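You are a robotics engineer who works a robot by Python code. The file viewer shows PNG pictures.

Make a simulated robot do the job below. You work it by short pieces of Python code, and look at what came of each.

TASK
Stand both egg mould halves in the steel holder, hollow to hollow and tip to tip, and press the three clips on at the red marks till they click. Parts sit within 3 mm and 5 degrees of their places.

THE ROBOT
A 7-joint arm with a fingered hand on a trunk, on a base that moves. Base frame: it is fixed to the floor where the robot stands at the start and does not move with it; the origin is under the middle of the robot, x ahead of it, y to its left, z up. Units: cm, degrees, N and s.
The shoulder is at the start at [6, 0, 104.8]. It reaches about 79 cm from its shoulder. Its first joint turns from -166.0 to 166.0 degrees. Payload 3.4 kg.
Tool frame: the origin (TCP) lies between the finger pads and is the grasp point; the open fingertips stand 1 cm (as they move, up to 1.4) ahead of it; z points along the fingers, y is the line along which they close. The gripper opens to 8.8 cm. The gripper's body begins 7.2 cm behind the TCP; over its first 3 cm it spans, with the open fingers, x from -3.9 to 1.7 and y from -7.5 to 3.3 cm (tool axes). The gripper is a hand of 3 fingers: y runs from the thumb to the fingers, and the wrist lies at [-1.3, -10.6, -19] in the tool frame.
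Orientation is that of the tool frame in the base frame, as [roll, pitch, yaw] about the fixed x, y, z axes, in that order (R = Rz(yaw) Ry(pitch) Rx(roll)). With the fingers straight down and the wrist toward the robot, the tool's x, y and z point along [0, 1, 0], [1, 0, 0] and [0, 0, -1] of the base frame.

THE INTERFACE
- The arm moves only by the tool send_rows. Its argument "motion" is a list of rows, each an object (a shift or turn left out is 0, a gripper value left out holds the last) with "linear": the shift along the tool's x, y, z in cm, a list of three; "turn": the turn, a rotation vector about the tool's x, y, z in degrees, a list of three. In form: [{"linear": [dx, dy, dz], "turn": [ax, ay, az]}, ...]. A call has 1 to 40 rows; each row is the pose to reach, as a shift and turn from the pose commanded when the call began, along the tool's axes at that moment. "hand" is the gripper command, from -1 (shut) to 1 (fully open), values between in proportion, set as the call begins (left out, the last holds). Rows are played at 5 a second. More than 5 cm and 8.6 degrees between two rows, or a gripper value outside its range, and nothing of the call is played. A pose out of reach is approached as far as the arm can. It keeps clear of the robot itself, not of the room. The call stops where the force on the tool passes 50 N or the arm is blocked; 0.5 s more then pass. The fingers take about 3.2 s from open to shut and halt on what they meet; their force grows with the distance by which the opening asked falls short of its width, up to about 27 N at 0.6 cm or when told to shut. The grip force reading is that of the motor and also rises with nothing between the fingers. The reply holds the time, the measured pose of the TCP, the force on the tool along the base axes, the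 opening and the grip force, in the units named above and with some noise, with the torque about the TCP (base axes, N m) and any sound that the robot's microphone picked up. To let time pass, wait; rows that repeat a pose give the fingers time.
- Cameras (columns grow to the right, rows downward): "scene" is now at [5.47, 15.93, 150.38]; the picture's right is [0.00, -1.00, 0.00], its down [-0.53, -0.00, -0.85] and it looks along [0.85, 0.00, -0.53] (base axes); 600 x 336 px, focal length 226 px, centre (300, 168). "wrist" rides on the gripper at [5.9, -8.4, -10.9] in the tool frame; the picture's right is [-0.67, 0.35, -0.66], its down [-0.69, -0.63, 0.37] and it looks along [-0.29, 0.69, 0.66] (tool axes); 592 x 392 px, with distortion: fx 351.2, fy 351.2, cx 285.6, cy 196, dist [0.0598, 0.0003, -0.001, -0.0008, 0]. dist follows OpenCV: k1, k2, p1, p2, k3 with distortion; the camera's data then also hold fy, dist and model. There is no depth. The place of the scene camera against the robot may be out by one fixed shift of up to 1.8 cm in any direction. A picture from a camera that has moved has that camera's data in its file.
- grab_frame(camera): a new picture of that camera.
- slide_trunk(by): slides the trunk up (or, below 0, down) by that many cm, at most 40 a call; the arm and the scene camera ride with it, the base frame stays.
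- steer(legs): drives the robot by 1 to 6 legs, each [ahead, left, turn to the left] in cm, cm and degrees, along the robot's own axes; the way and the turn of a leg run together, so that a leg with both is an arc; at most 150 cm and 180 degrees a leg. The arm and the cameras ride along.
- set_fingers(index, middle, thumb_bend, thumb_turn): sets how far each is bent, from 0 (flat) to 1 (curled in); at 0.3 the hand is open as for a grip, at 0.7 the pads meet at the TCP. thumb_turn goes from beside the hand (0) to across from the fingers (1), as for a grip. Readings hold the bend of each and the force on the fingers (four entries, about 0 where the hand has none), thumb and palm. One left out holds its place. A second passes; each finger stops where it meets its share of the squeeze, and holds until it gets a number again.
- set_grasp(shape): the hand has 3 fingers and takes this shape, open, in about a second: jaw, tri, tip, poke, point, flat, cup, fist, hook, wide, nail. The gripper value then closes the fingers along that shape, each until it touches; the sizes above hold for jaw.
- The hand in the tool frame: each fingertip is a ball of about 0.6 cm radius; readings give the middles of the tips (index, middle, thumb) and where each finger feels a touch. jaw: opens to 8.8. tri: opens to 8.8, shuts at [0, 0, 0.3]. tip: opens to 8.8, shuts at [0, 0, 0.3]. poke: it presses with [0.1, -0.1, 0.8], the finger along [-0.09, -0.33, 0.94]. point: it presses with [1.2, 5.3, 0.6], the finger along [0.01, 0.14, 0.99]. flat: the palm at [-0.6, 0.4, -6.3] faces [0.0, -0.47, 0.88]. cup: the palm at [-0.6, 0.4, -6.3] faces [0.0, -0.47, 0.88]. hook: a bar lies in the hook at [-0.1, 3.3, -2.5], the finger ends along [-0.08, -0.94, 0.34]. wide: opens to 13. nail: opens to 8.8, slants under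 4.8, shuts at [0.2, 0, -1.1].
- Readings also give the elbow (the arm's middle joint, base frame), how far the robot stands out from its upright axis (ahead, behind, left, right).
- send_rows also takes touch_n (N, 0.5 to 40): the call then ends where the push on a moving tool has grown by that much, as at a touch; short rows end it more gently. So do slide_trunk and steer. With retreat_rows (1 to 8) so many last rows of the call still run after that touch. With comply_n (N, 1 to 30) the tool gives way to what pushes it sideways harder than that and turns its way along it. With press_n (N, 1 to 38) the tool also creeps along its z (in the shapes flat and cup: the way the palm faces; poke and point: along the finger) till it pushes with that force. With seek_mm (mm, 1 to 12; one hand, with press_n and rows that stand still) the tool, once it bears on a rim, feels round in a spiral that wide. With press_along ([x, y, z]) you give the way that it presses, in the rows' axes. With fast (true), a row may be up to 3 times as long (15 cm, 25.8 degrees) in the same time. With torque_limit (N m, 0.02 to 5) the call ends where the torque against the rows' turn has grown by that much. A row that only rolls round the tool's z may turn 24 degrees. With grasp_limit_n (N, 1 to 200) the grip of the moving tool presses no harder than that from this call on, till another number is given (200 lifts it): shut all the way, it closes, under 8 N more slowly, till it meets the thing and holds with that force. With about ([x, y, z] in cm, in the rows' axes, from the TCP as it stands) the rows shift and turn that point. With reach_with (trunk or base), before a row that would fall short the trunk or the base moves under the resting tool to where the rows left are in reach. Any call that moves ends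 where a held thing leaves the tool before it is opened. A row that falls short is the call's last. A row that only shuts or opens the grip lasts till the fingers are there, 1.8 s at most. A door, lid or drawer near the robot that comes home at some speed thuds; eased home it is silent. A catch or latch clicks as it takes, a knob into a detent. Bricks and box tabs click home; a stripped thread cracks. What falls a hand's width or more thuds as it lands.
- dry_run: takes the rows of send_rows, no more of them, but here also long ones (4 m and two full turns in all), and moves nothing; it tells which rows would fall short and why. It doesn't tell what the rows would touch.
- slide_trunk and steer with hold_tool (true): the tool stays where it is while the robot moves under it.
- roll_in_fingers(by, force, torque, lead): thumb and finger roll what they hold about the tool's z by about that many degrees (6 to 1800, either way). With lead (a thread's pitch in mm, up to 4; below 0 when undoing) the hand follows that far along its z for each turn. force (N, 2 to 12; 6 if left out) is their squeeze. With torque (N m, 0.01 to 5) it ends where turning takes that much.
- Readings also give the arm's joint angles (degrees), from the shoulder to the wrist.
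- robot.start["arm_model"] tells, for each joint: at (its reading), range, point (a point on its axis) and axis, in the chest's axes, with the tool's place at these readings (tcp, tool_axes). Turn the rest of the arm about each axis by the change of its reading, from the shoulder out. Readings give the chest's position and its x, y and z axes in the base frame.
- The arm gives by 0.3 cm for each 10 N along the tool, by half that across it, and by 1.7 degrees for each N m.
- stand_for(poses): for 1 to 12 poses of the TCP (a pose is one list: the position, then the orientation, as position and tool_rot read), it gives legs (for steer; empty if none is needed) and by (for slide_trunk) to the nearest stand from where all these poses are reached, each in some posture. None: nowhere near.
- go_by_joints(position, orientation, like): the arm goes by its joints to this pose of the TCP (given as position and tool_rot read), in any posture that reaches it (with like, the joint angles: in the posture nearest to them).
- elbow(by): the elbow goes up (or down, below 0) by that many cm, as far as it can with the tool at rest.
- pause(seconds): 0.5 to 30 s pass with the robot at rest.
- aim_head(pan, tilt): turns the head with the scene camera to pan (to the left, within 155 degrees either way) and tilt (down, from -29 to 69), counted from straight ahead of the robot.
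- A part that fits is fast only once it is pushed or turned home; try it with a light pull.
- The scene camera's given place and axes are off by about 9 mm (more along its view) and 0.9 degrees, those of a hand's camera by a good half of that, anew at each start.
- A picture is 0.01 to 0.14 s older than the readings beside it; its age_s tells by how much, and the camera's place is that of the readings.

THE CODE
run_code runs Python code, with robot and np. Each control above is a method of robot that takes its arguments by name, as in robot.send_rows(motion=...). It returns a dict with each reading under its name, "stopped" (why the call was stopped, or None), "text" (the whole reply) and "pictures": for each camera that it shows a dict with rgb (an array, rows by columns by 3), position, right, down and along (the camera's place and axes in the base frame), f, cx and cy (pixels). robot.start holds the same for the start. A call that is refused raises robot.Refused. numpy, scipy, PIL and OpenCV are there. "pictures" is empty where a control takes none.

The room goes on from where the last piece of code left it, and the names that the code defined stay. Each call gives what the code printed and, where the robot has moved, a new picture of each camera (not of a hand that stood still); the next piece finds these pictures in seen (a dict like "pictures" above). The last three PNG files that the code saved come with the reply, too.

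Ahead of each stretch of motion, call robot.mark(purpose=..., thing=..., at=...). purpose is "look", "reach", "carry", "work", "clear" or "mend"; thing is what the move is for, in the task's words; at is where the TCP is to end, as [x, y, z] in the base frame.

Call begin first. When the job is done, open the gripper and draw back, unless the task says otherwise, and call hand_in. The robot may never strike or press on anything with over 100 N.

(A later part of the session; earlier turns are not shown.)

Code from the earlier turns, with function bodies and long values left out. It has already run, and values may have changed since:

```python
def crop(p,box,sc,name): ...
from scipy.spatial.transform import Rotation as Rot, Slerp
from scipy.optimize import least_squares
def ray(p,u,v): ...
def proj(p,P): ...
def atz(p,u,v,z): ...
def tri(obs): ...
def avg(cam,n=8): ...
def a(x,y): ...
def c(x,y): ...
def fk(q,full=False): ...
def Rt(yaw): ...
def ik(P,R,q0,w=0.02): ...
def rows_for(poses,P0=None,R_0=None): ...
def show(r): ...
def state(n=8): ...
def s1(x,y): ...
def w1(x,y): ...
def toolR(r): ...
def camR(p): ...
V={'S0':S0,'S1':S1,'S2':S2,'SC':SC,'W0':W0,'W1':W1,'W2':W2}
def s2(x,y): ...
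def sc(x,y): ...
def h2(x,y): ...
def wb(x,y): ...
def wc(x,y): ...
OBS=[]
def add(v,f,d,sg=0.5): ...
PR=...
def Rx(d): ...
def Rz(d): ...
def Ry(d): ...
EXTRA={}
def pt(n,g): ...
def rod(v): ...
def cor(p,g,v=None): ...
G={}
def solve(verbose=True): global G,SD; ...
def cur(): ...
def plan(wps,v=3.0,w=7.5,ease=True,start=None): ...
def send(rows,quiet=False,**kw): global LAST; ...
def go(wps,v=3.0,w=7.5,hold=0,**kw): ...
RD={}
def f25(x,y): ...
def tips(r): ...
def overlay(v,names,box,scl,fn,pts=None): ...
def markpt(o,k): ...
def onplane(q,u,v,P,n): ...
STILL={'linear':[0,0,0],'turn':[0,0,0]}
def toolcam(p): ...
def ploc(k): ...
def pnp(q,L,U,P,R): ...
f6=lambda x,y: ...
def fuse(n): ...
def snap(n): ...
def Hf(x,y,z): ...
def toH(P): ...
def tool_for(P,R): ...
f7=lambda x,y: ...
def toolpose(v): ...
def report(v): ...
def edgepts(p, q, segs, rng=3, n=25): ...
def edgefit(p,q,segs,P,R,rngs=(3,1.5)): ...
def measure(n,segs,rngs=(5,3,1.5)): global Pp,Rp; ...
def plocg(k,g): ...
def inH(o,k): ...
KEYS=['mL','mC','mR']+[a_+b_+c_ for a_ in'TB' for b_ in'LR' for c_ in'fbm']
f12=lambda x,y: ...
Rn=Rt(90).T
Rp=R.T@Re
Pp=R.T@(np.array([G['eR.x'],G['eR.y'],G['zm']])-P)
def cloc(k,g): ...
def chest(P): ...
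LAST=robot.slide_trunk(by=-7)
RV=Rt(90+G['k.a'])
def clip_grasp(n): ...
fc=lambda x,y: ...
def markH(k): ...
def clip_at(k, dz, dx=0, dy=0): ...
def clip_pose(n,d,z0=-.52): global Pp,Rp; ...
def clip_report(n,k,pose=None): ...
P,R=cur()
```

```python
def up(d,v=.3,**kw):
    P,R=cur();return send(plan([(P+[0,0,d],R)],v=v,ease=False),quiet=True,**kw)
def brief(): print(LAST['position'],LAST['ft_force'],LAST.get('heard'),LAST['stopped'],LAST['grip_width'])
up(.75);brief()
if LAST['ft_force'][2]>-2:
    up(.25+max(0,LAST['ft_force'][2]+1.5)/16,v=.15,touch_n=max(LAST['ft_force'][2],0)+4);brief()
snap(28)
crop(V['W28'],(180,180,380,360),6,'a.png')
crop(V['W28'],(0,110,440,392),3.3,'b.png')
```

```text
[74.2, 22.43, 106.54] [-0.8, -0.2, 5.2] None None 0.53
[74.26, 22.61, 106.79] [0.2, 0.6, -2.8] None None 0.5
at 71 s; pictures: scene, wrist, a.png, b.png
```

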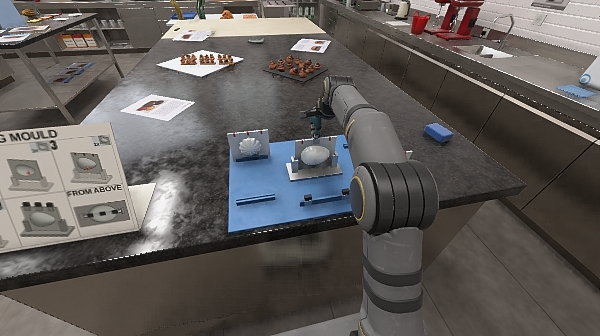

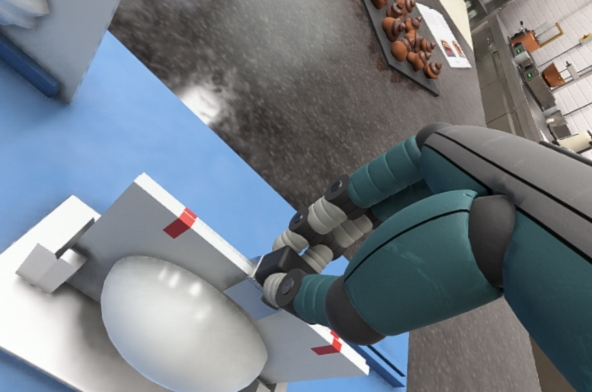

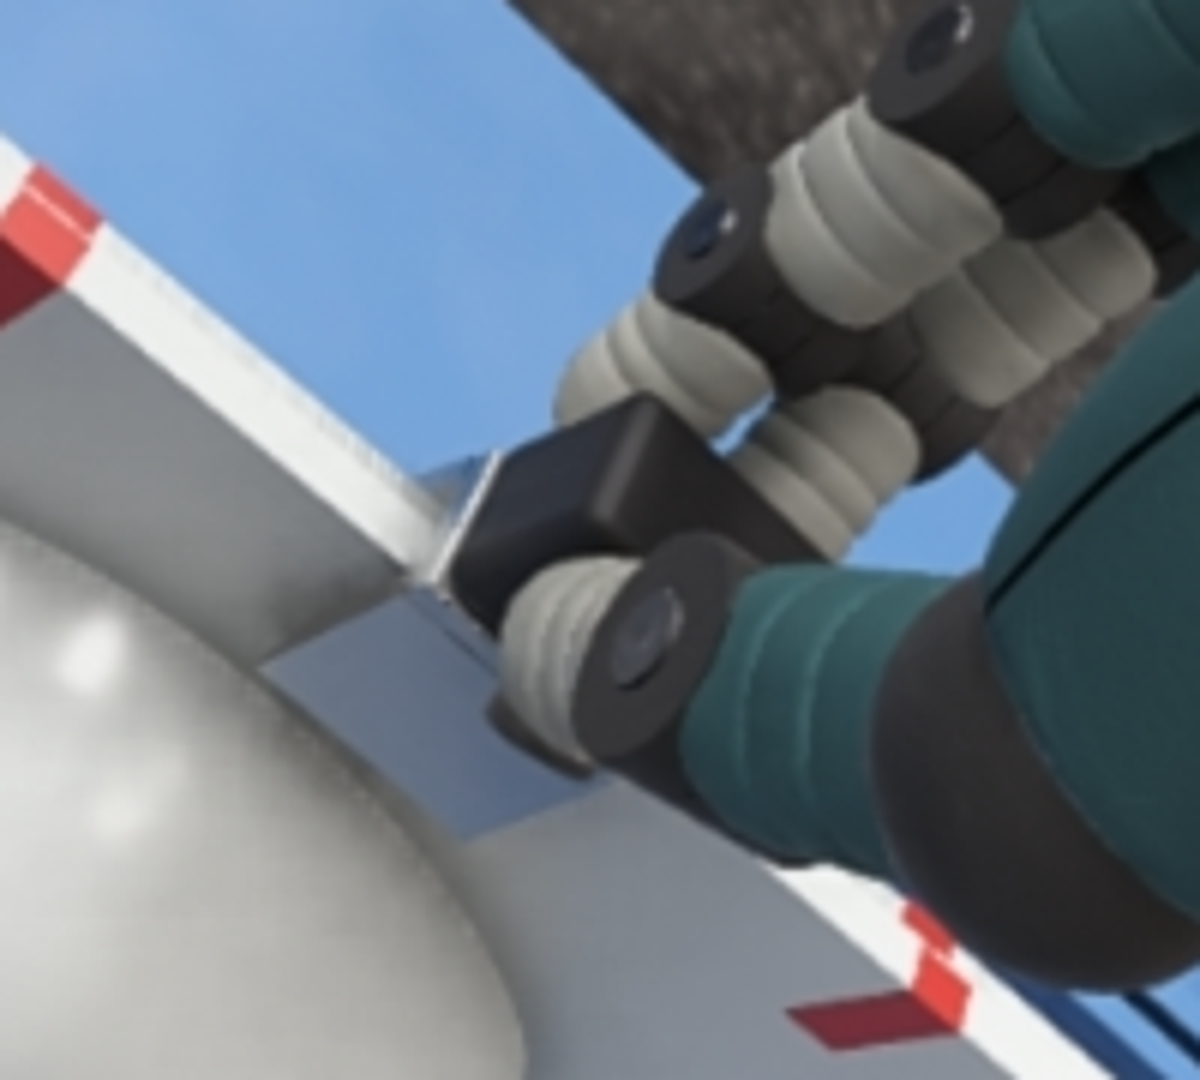

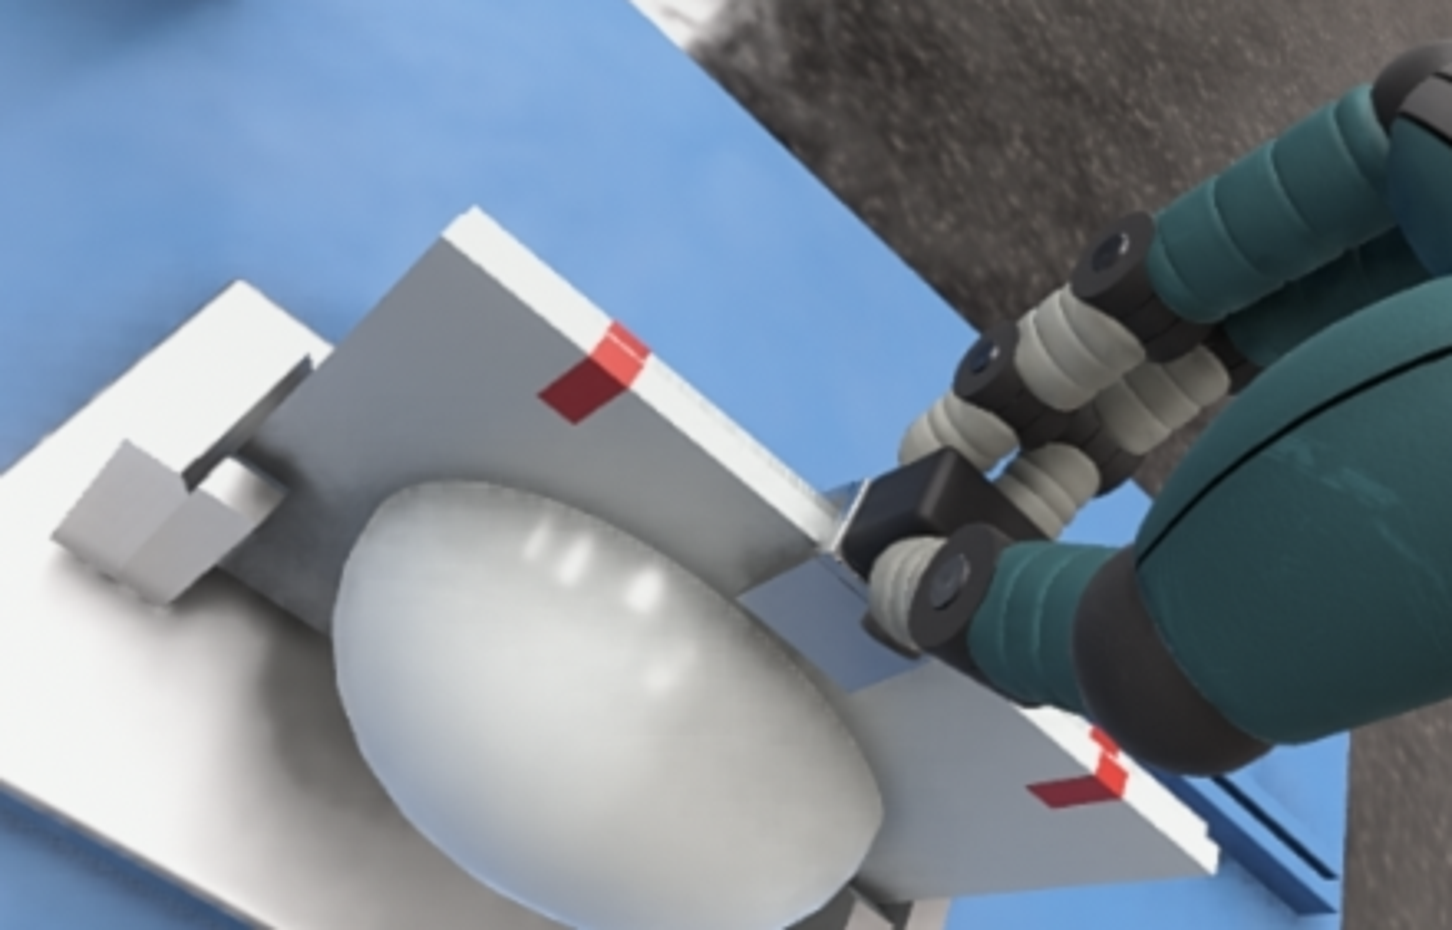

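```python
up(-.65,v=.22);brief();snap(29)
robot.mark(purpose='clear',thing='middle clip',at=[float(x) for x in Hf(-1,.5,17)])
send([STILL],hand=-0.3,quiet=True);brief();snap(30)
crop(V['W29'],(0,110,440,392),3.3,'a.png')
crop(V['W30'],(0,110,440,392),3.3,'b.png')
```

```text
[74.19, 22.46, 106.51] [-0.1, 0.2, 3.0] None None 0.52
[74.23, 22.48, 106.26] [0.7, 0.2, 0.6] None None 3.12
at 74 s; pictures: scene, wrist, a.png, b.png
```

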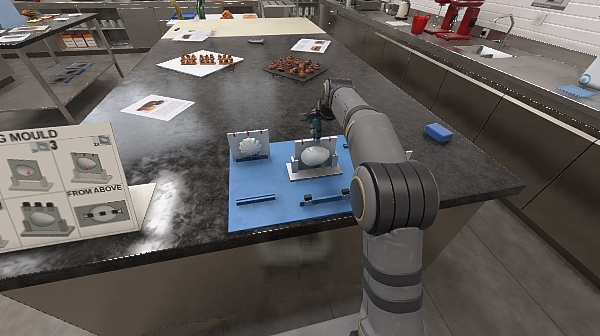

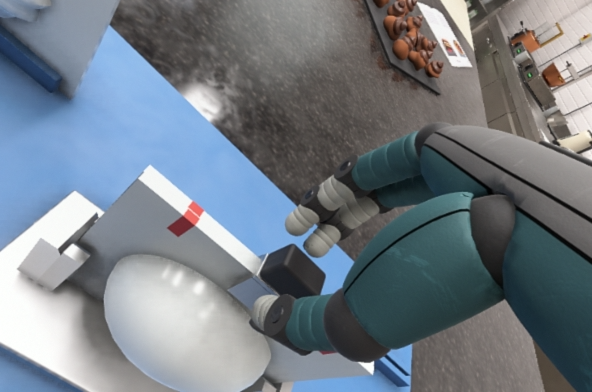

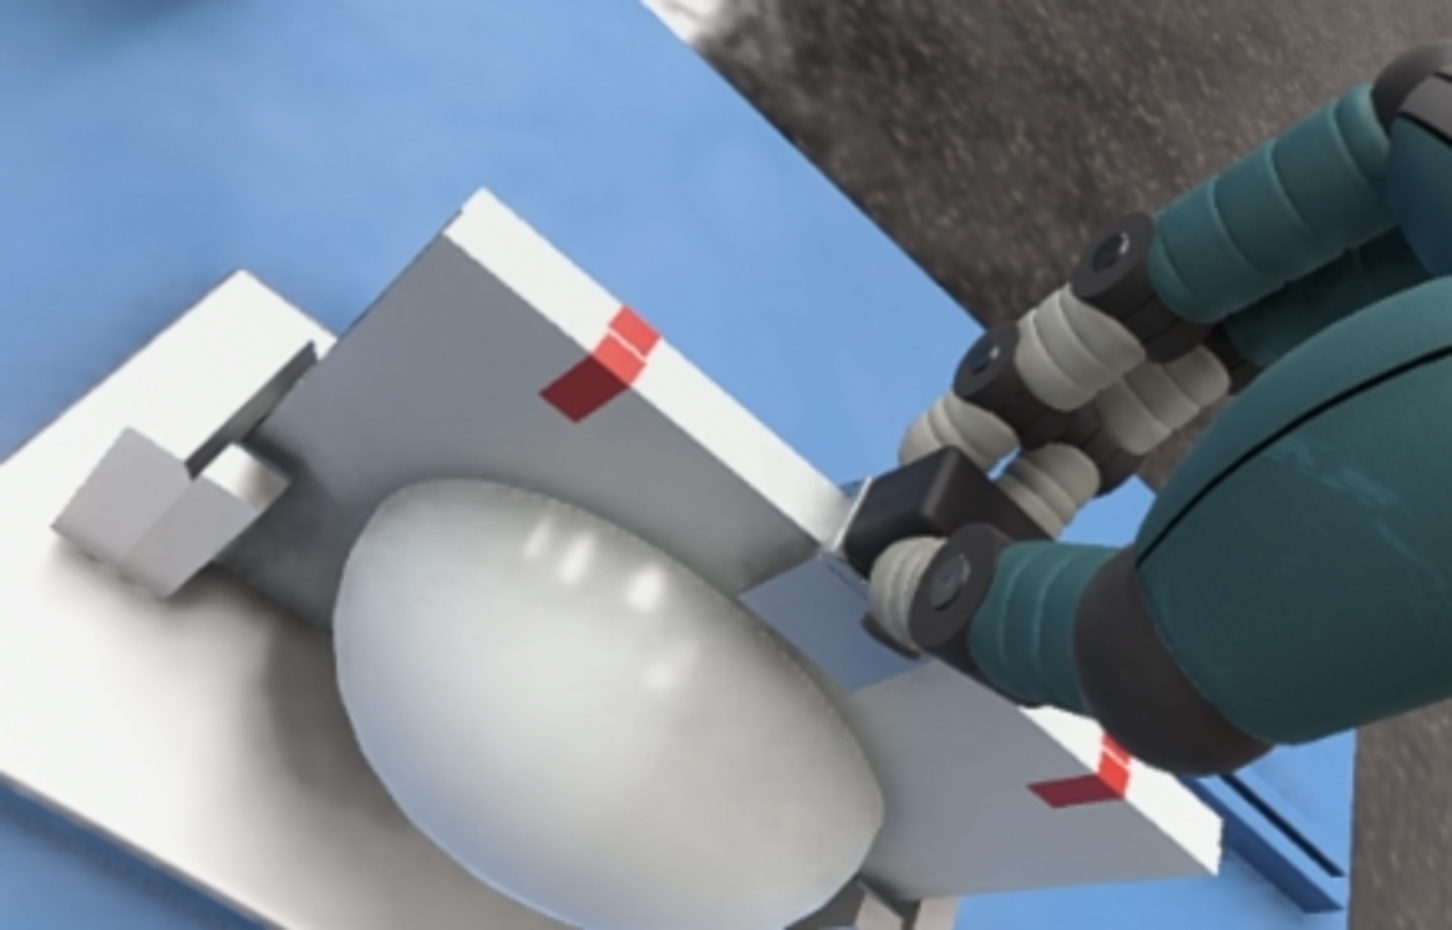

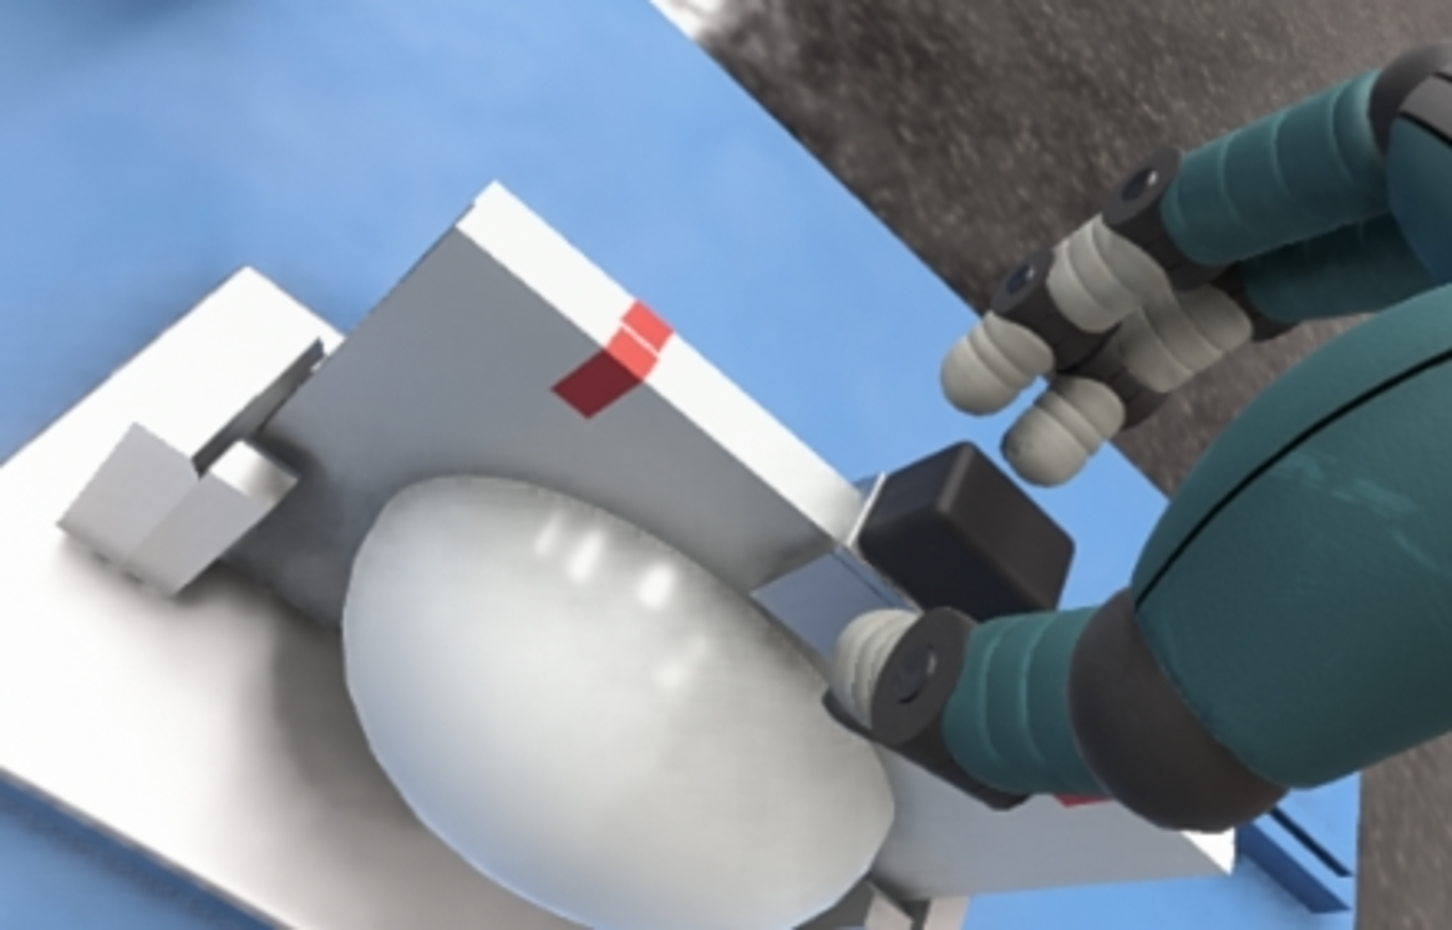

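```python
HP=['h.BL','h.LwBt','h.LwFt','h.LiFc','h.LiFb','h.LoFt','h.LoFb','h.LiFs']
def fetch(n,name,k):
    P,R=cur();p=toH(P);g=clip_grasp(n)+Rz(G['k.a'])@[.08,0,0];gh=toH(g)
    robot.mark(purpose='reach',thing=name,at=[float(x) for x in g])
    wps=[(Hf(p[0]-.1,p[1],16.5),R),(Hf(-5.5,.7*p[1]+.3*gh[1],16.8),RV),(Hf(-13,.1*p[1]+.9*gh[1],10.5),RV),(g+[0,0,3.0],RV)]
    send(plan(wps,v=2.6),quiet=True);brief();snap(k)
    return g
g=fetch('c1','left clip',31)
overlay('W31',['c1.'+k for k in('tBL','tBR','tFL','lFL','lFR','bFL','bFR')],(130,200,330,380),6,'a.png')
print(g)
```

```text
[58.37, 26.76, 98.11] [0.3, -1.1, 0.2] None None 3.14
[58.57 26.65 94.99]
at 77 s; pictures: scene, wrist, a.png
```

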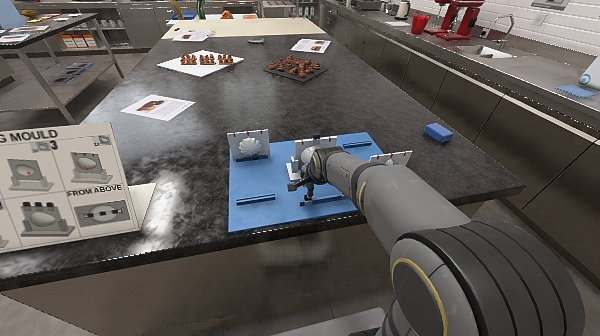

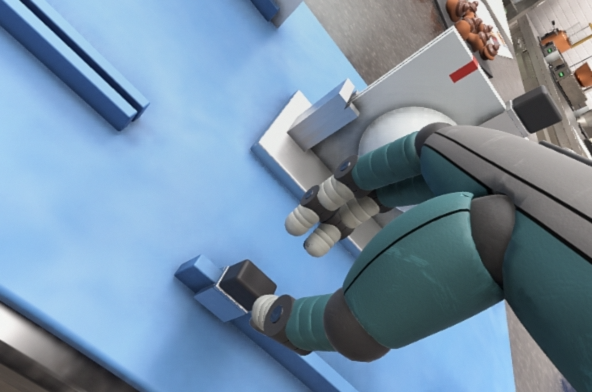

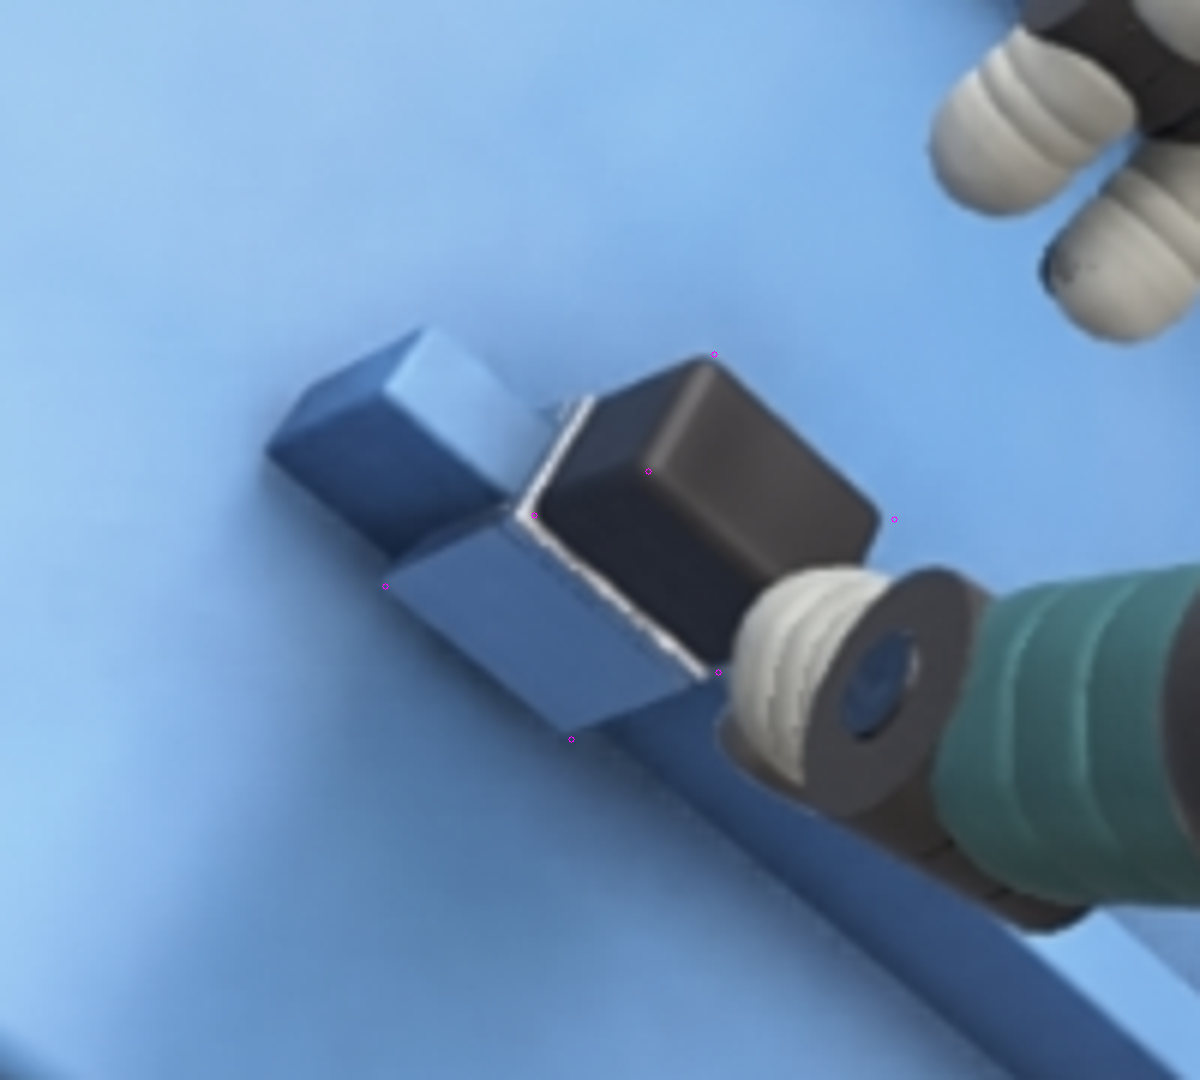

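```python
def take_and_carry(g,k0,mk,name):
    send(plan([(g,RV)],v=1.3,start=toolpose('W%d'%k0)),quiet=True);brief()
    send([STILL],hand=-1,grasp_limit_n=22);snap(k0+1)
    assert min(LAST['finger forces'][0],LAST['finger forces'][1])>2 and LAST['grip_width']>.3
    robot.mark(purpose='carry',thing=name,at=[float(x) for x in clip_at(mk,.7)[0]])
    P,R=cur();dy=toH(P)[1]-markH(mk)[1]
    wps=[(P+[0,0,1.2],R),(P+[0,0,3.0],R),clip_at(mk,-3,-11,.6*dy),clip_at(mk,1.8,-5,.2*dy),clip_at(mk,1.7,-1),clip_at(mk,.7)]
    rows=plan(wps,v=2.3);rows=[{k:[x*.4 for x in v] for k,v in rows[0].items()}]+rows
    send(rows);snap(k0+2)
    crop(V['W%d'%(k0+2)],(180,180,380,360),6,'a.png')
    crop(V['W%d'%(k0+2)],(0,110,440,392),3.3,'b.png')
take_and_carry(g,31,'mL','left clip to the left red mark')
```

```text
[58.6, 26.61, 95.06] [-0.2, -0.4, -0.6] None None 3.14
{'stopped': None, 'clock': 79.7, 'position': [58.58, 26.6, 95.04], 'tool_rot': [-179.9, 0.0, 96.5], 'ft_force': [0.9, 1.7, 0.2], 'wrist_torque': [0.04, 0.0, 0.0], 'grip_width': 0.59, 'grip_force': 21.9, 'finger forces': [13.2, 7.5, 0.1, 0.1, 21.6, 0.0], 'fingertips': [[0.5, 0.65, 0.29], [-1.06, 0.78, 0.32], [-0.1, -1.17, 0.18]], 'joint angles': [2.6, 1.0, 2.4, 124.4, -0.5, 17.7, 0.6], 'robot x, y, heading': [11.29, 19.45, 6.8], 'chest position': [11.38, 19.74, 103.25]}
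{'mean force': [-0.04, 0.41, 0.26], 'touch': [[0.55, 0.44, 0.31], [-1.03, 0.42, 0.25], [-0.07, -0.87, 0.23]], "joints allow a turn about the tool's z of": [0.0, 0.0]}
{'stopped': None, 'clock': 82.8, 'position': [73.86, 26.91, 108.87], 'tool_rot': [178.7, -0.2, 94.8], 'ft_force': [0.1, -0.4, 0.2], 'wrist_torque': [0.02, 0.04, 0.01], 'grip_width': 0.54, 'grip_force': 21.6, 'finger forces': [13.2, 8.4, 0.0, 0.1, 21.6, 0.0], 'fingertips': [[0.73, 0.62, 0.3], [-1.15, 0.7, 0.32], [0.0, -1.3, 0.26]], 'joint angles': [2.8, 26.0, 1.9, 66.0, -1.5, 49.7, 1.5], 'robot x, y, heading': [11.29, 19.45, 6.8], 'chest position': [11.43, 19.75, 103.25]}
{'touch': [[0.66, 0.45, 0.26], [-1.12, 0.38, 0.34], [0.08, -0.89, 0.25]], "joints allow a turn about the tool's z of": [60.0, -50.0]}
at 83 s; pictures: scene, wrist, a.png, b.png
```

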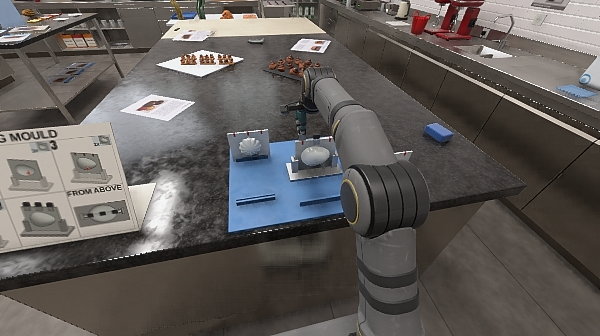

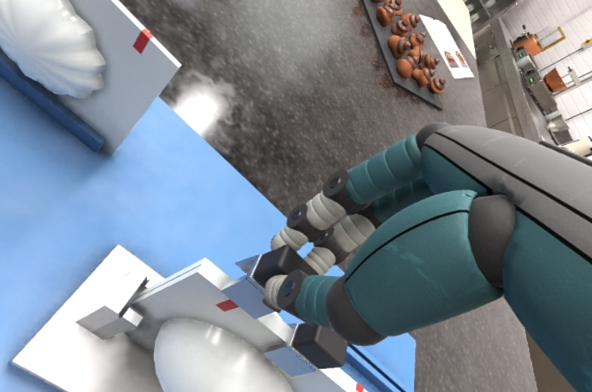

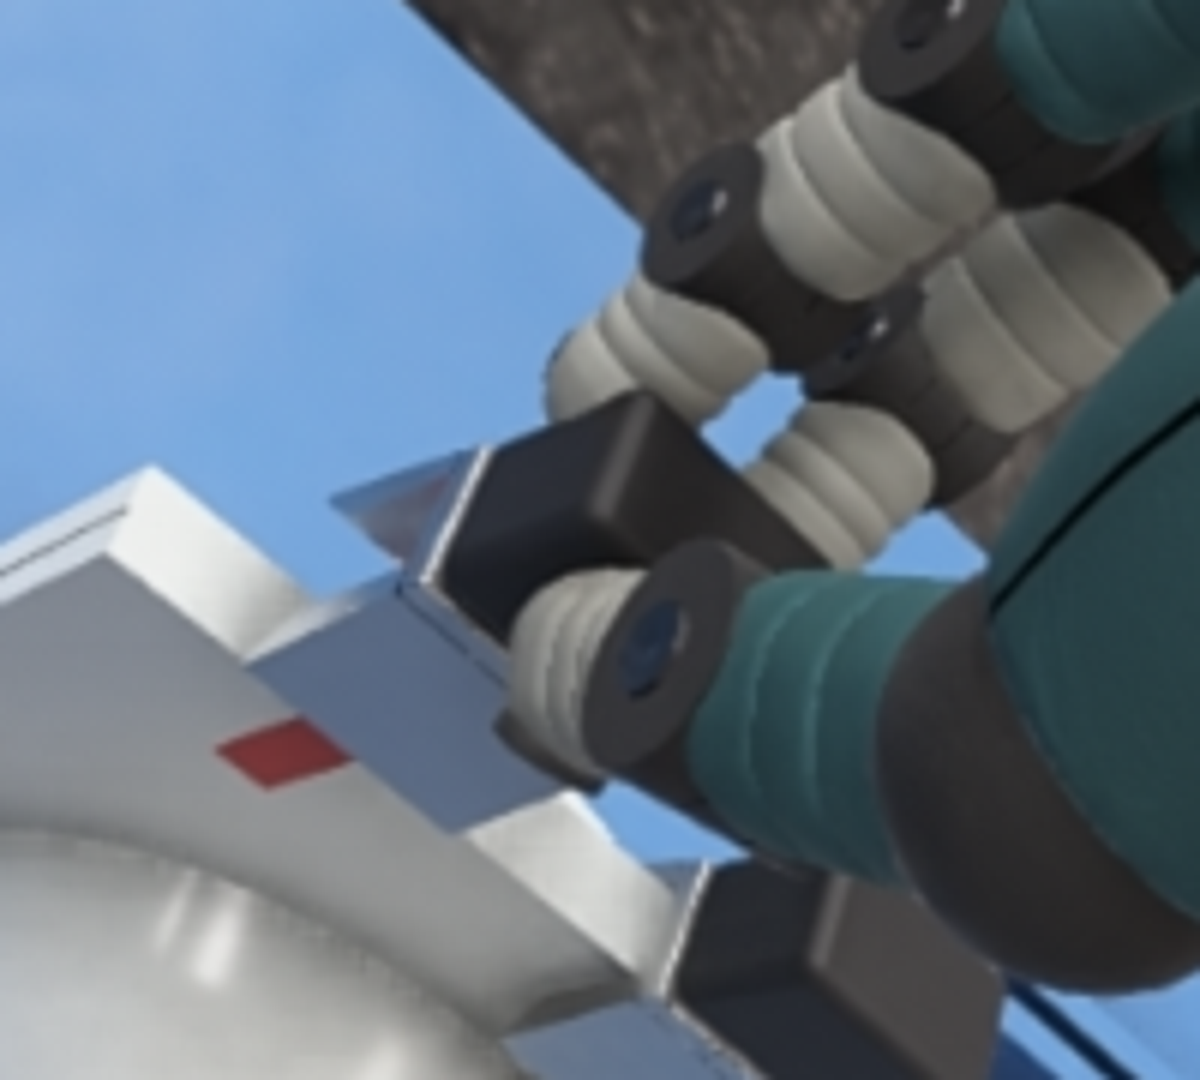

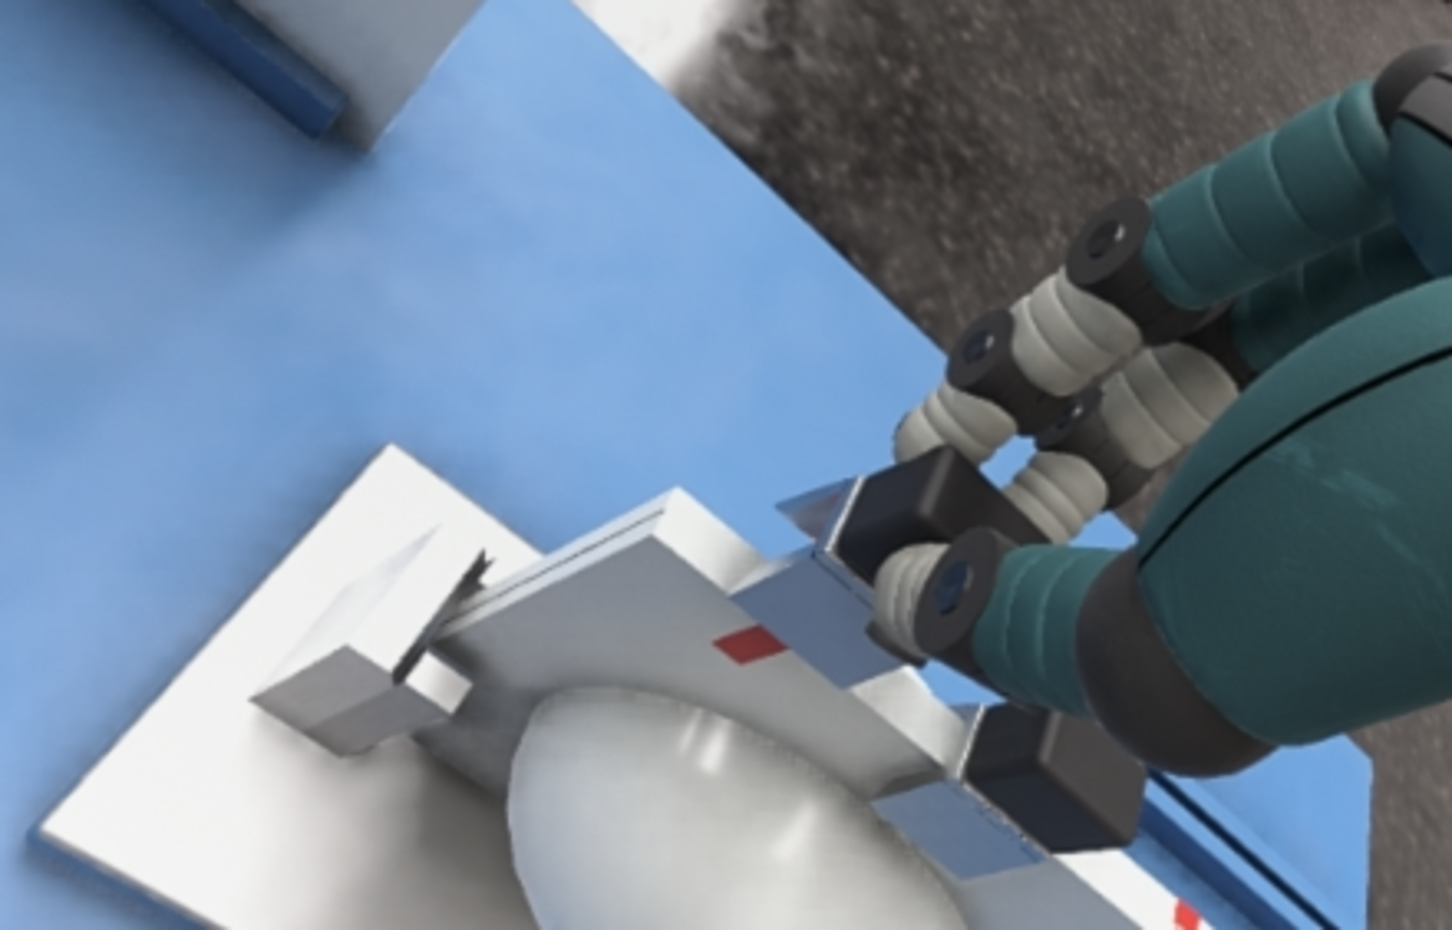

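```python
add('W33',f7,{'h.BL':(391,442),'h.FL':(38,829),'h.LoFt':(348,643),'h.LoFb':(247,699),'h.LwFt':(391,673),'h.LiFc':(452,716),'h.LiFs':(474,685),'h.LwBt':(485,547),'h.LoBt':(443,522),'sh.BR':(370,153)},.4)
PR.update({'M.x':(-.2,.05),'M.y':(0,.3),'M.a':(0,.3),'M.l':(0,1),'M.z':(0.03,.05)})
for k in KEYS: EXTRA['M.'+k]=inH('M',k)
add('W33',fc,{'M.TLf':(104,553),'M.TLb':(128,511)},.4)
add('W30',f7,{'M.TLf':(455,226),'M.mL':(632,353),'M.TRf':(1231,875),'h.BL':(248,264),'h.LoFt':(135,420),'h.LoFb':(55,524),'h.LwFt':(190,459),'h.LiFc':(269,510),'h.LiFs':(299,479),'h.LiFb':(172,599)},.4)
solve(False)
def markH(k): return toH(pt('M.'+k,G))+[.2,0,0]
clip_pose(33,{'lFL':(243,665),'lFR':(450,836),'lBL':(328,501),'tBL':(645,384),'tFL':(597,522),'bFL':(434,584),'bBL':(493,447)})
clip_report(33,'mL');print(markH('mL'),toolpose('W33')[0])
```

```text
rms 0.91 bad [('S0', 'eL.BL', [0.3, 1.3]), ('S0', 'eL.BR', [0.4, 1.2]), ('SC', 'h.FL', [0.3, -1.1]), ('W0', 'eR.BL', [-1.2, -0.0]), ('W2', 'h.FR', [1.3, -0.0]), ('W3', 'eL.TRf', [-0.3, -1.1]), ('W3', 'c1.rBL', [1.1, -0.0]), ('W4', 'eL.BLb', [1.3, 0.1]), ('W4', 'tip0', [-1.4, -0.1]), ('W4', 'tip1', [1.1, 1.1]), ('W7', 'h.RiBsb', [-1.3, 0.1]), ('W15', 'h.LoFb', [-0.3, 1.1]), ('W20', 'h.FR', [1.4, -0.0]), ('W20', 'h.RiFb', [-0.8, 1.5]), ('W20', 'c1.lFR', [1.1, -0.1]), ('W21', 'h.FL', [0.7, -1.2]), ('W21', 'h.FR', [1.0, -0.6]), ('W25', 'B.TRb', [-0.1, 1.1]), ('W25', 'h.LiFb', [-1.3, -0.4]), ('W33', 'h.LiFs', [-1.6, -2.7]), ('W33', 'h.LoBt', [1.0, -0.6])]
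res [-0.6  2.2 -0.2  0.5  0.6 -2.5  0.1  0.4 -0.6 -0.3  0.8 -1.  -0.   0.7  0.1  0.7]
clip in hand [-0.13 -0.25 -0.51] [ 2.79  1.92 -3.14]
top [0.11 0.02 4.24] mouth [0.03 0.16 0.63] rot [2.17 1.35 1.32]
[-0.01  4.58 12.49] [ 73.8   26.99 108.82]
at 83 s; pictures: none, as the robot has not moved
```

```python
OBS[:]=[o for o in OBS if not(o[0]=='W33' and o[1]=='h.LiFs')]
def press_on(mk,k0,name):
    robot.mark(purpose='work',thing=name,at=[float(x) for x in clip_at(mk,-1.7)[0]])
    send(plan([clip_at(mk,.1),clip_at(mk,-1.7)],v=.3,w=1.5,start=toolpose('W%d'%k0)),touch_n=6);snap(k0+1)
    clip_report(k0+1,mk)
    P,R=toolpose('W%d'%(k0+1))
    if (toH(P+R@Pp)-markH(mk))[2]<2.25:
        up(-.9,v=.15,touch_n=14);show(LAST);snap(k0+2);k=k0+2
    else: k=k0+1
    crop(V['W%d'%k],(180,180,380,360),6,'a.png')
    crop(V['W%d'%k],(0,110,440,392),3.3,'b.png')
press_on('mL',33,'left clip')
```

```text
{'stopped': None, 'clock': 85.3, 'position': [73.74, 27.07, 106.66], 'tool_rot': [176.9, 1.6, 93.4], 'ft_force': [-0.4, -0.3, 2.4], 'wrist_torque': [-0.03, 0.03, 0.04], 'grip_width': 0.52, 'grip_force': 22.0, 'finger forces': [13.0, 8.9, 0.0, 0.0, 22.2, 0.1], 'fingertips': [[0.39, 0.76, 0.25], [-1.15, 0.7, 0.32], [-0.13, -1.19, 0.21]], 'joint angles': [0.7, 24.4, 0.2, 72.9, -4.7, 42.7, 4.8], 'robot x, y, heading': [11.29, 19.45, 6.8], 'chest position': [11.38, 19.76, 103.26]}
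{'touch': [[0.39, 0.46, 0.29], [-1.06, 0.39, 0.31], [-0.12, -0.9, 0.19]], "joints allow a turn about the tool's z of": [70.0, -60.0]}
top [0.06 0.09 2.06] mouth [ 0.08  0.1  -1.55] rot [ 0.24 -0.33 -0.06]
{'stopped': None, 'clock': 87.0, 'position': [73.63, 26.99, 106.4], 'tool_rot': [176.4, 1.4, 93.5], 'ft_force': [0.2, 0.3, 14.4], 'wrist_torque': [-0.02, 0.04, 0.03], 'grip_width': 0.56, 'grip_force': 21.4, 'finger forces': [14.4, 9.8, 0.1, 0.0, 23.9, 0.0], 'fingertips': [[0.39, 0.76, 0.25], [-1.15, 0.7, 0.32], [-0.13, -1.19, 0.21]], 'joint angles': [0.5, 24.1, 0.1, 74.0, -4.9, 41.6, 5.1], 'robot x, y, heading': [11.29, 19.45, 6.8], 'chest position': [11.29, 19.7, 103.22]}
{'touch': [[0.39, 0.41, 0.31], [-1.1, 0.37, 0.25], [-0.1, -0.97, 0.18]], "joints allow a turn about the tool's z of": [70.0, -60.0], 'heard': 'snap'}
at 87 s; pictures: scene, wrist, a.png, b.png
```

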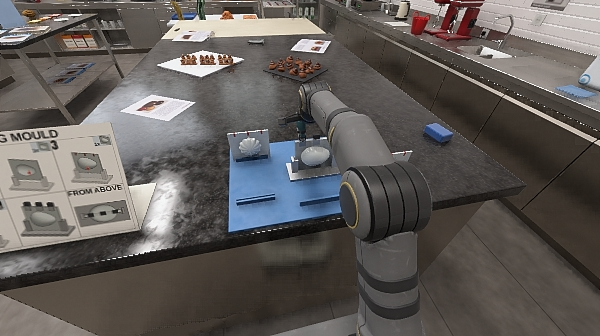

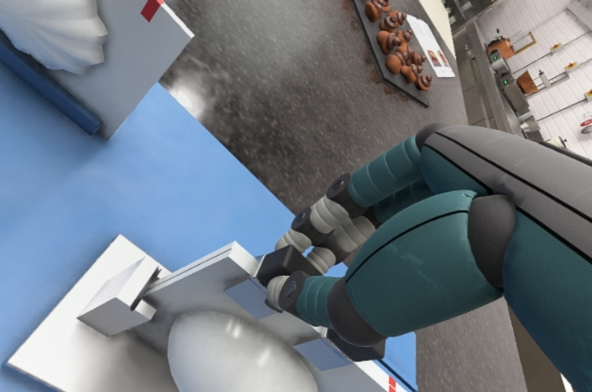

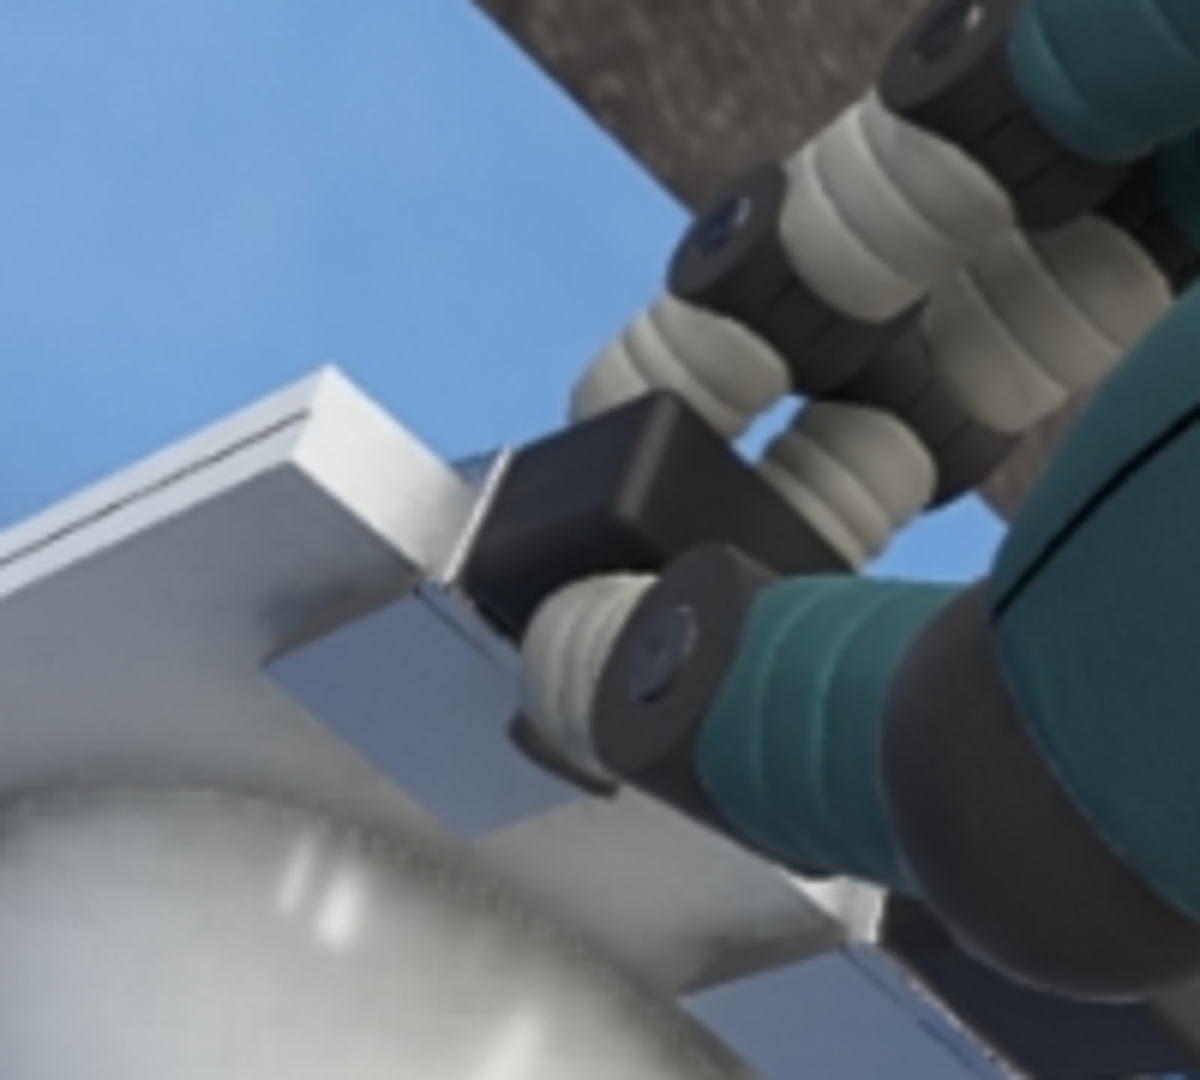

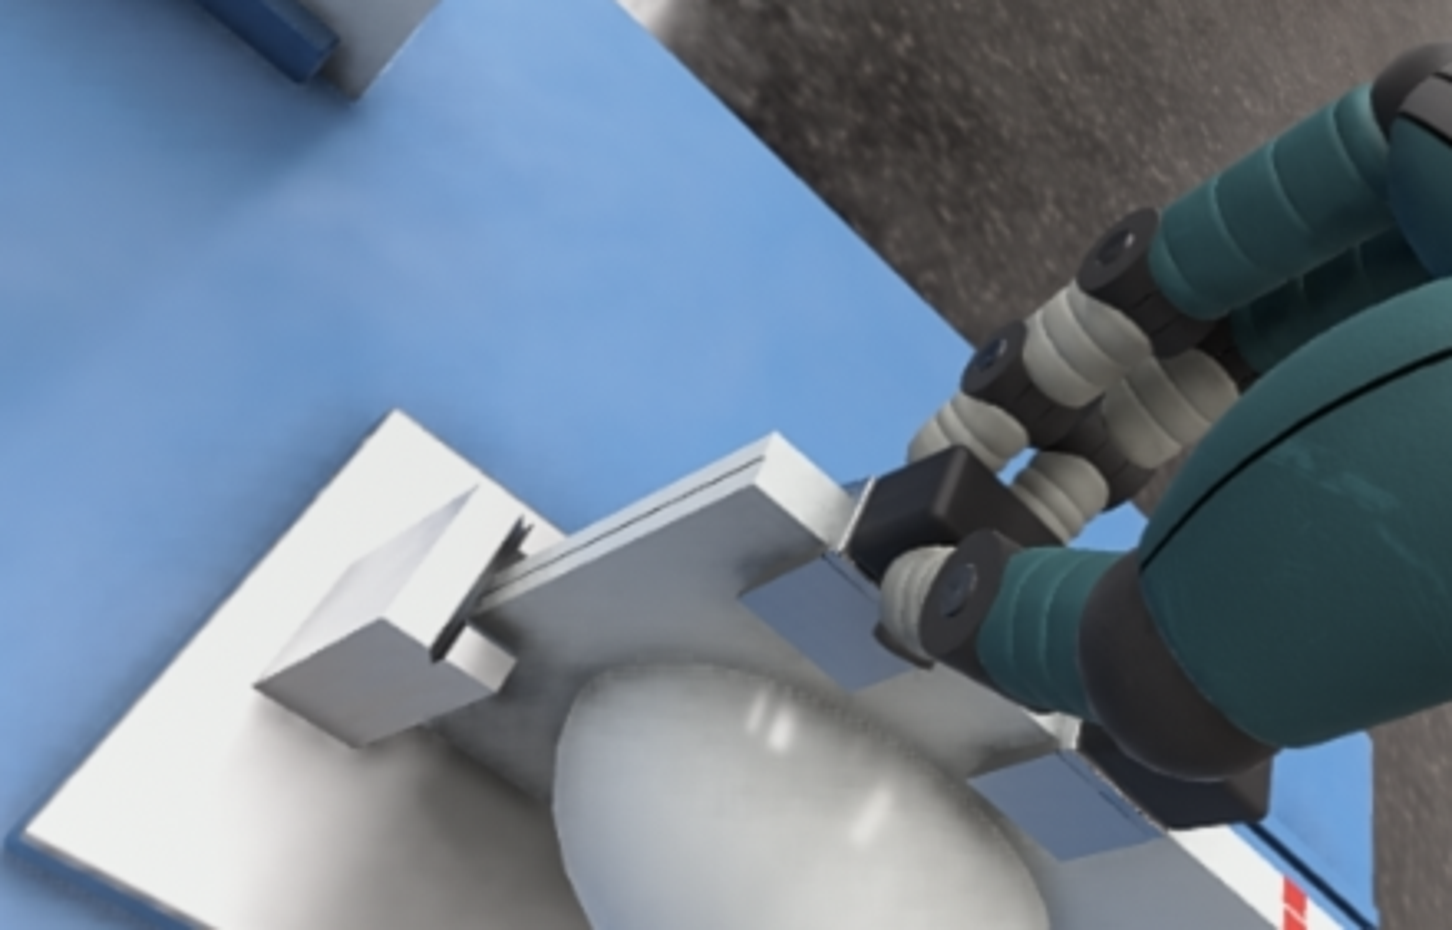

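```python
up(1.35,v=.35);brief();snap(36)
crop(V['W36'],(180,180,380,360),6,'a.png')
crop(V['W36'],(0,110,440,392),3.3,'b.png')
```

```text
[73.9, 26.82, 106.95] [-0.3, -0.2, -2.2] None None 0.56
at 88 s; pictures: scene, wrist, a.png, b.png
```

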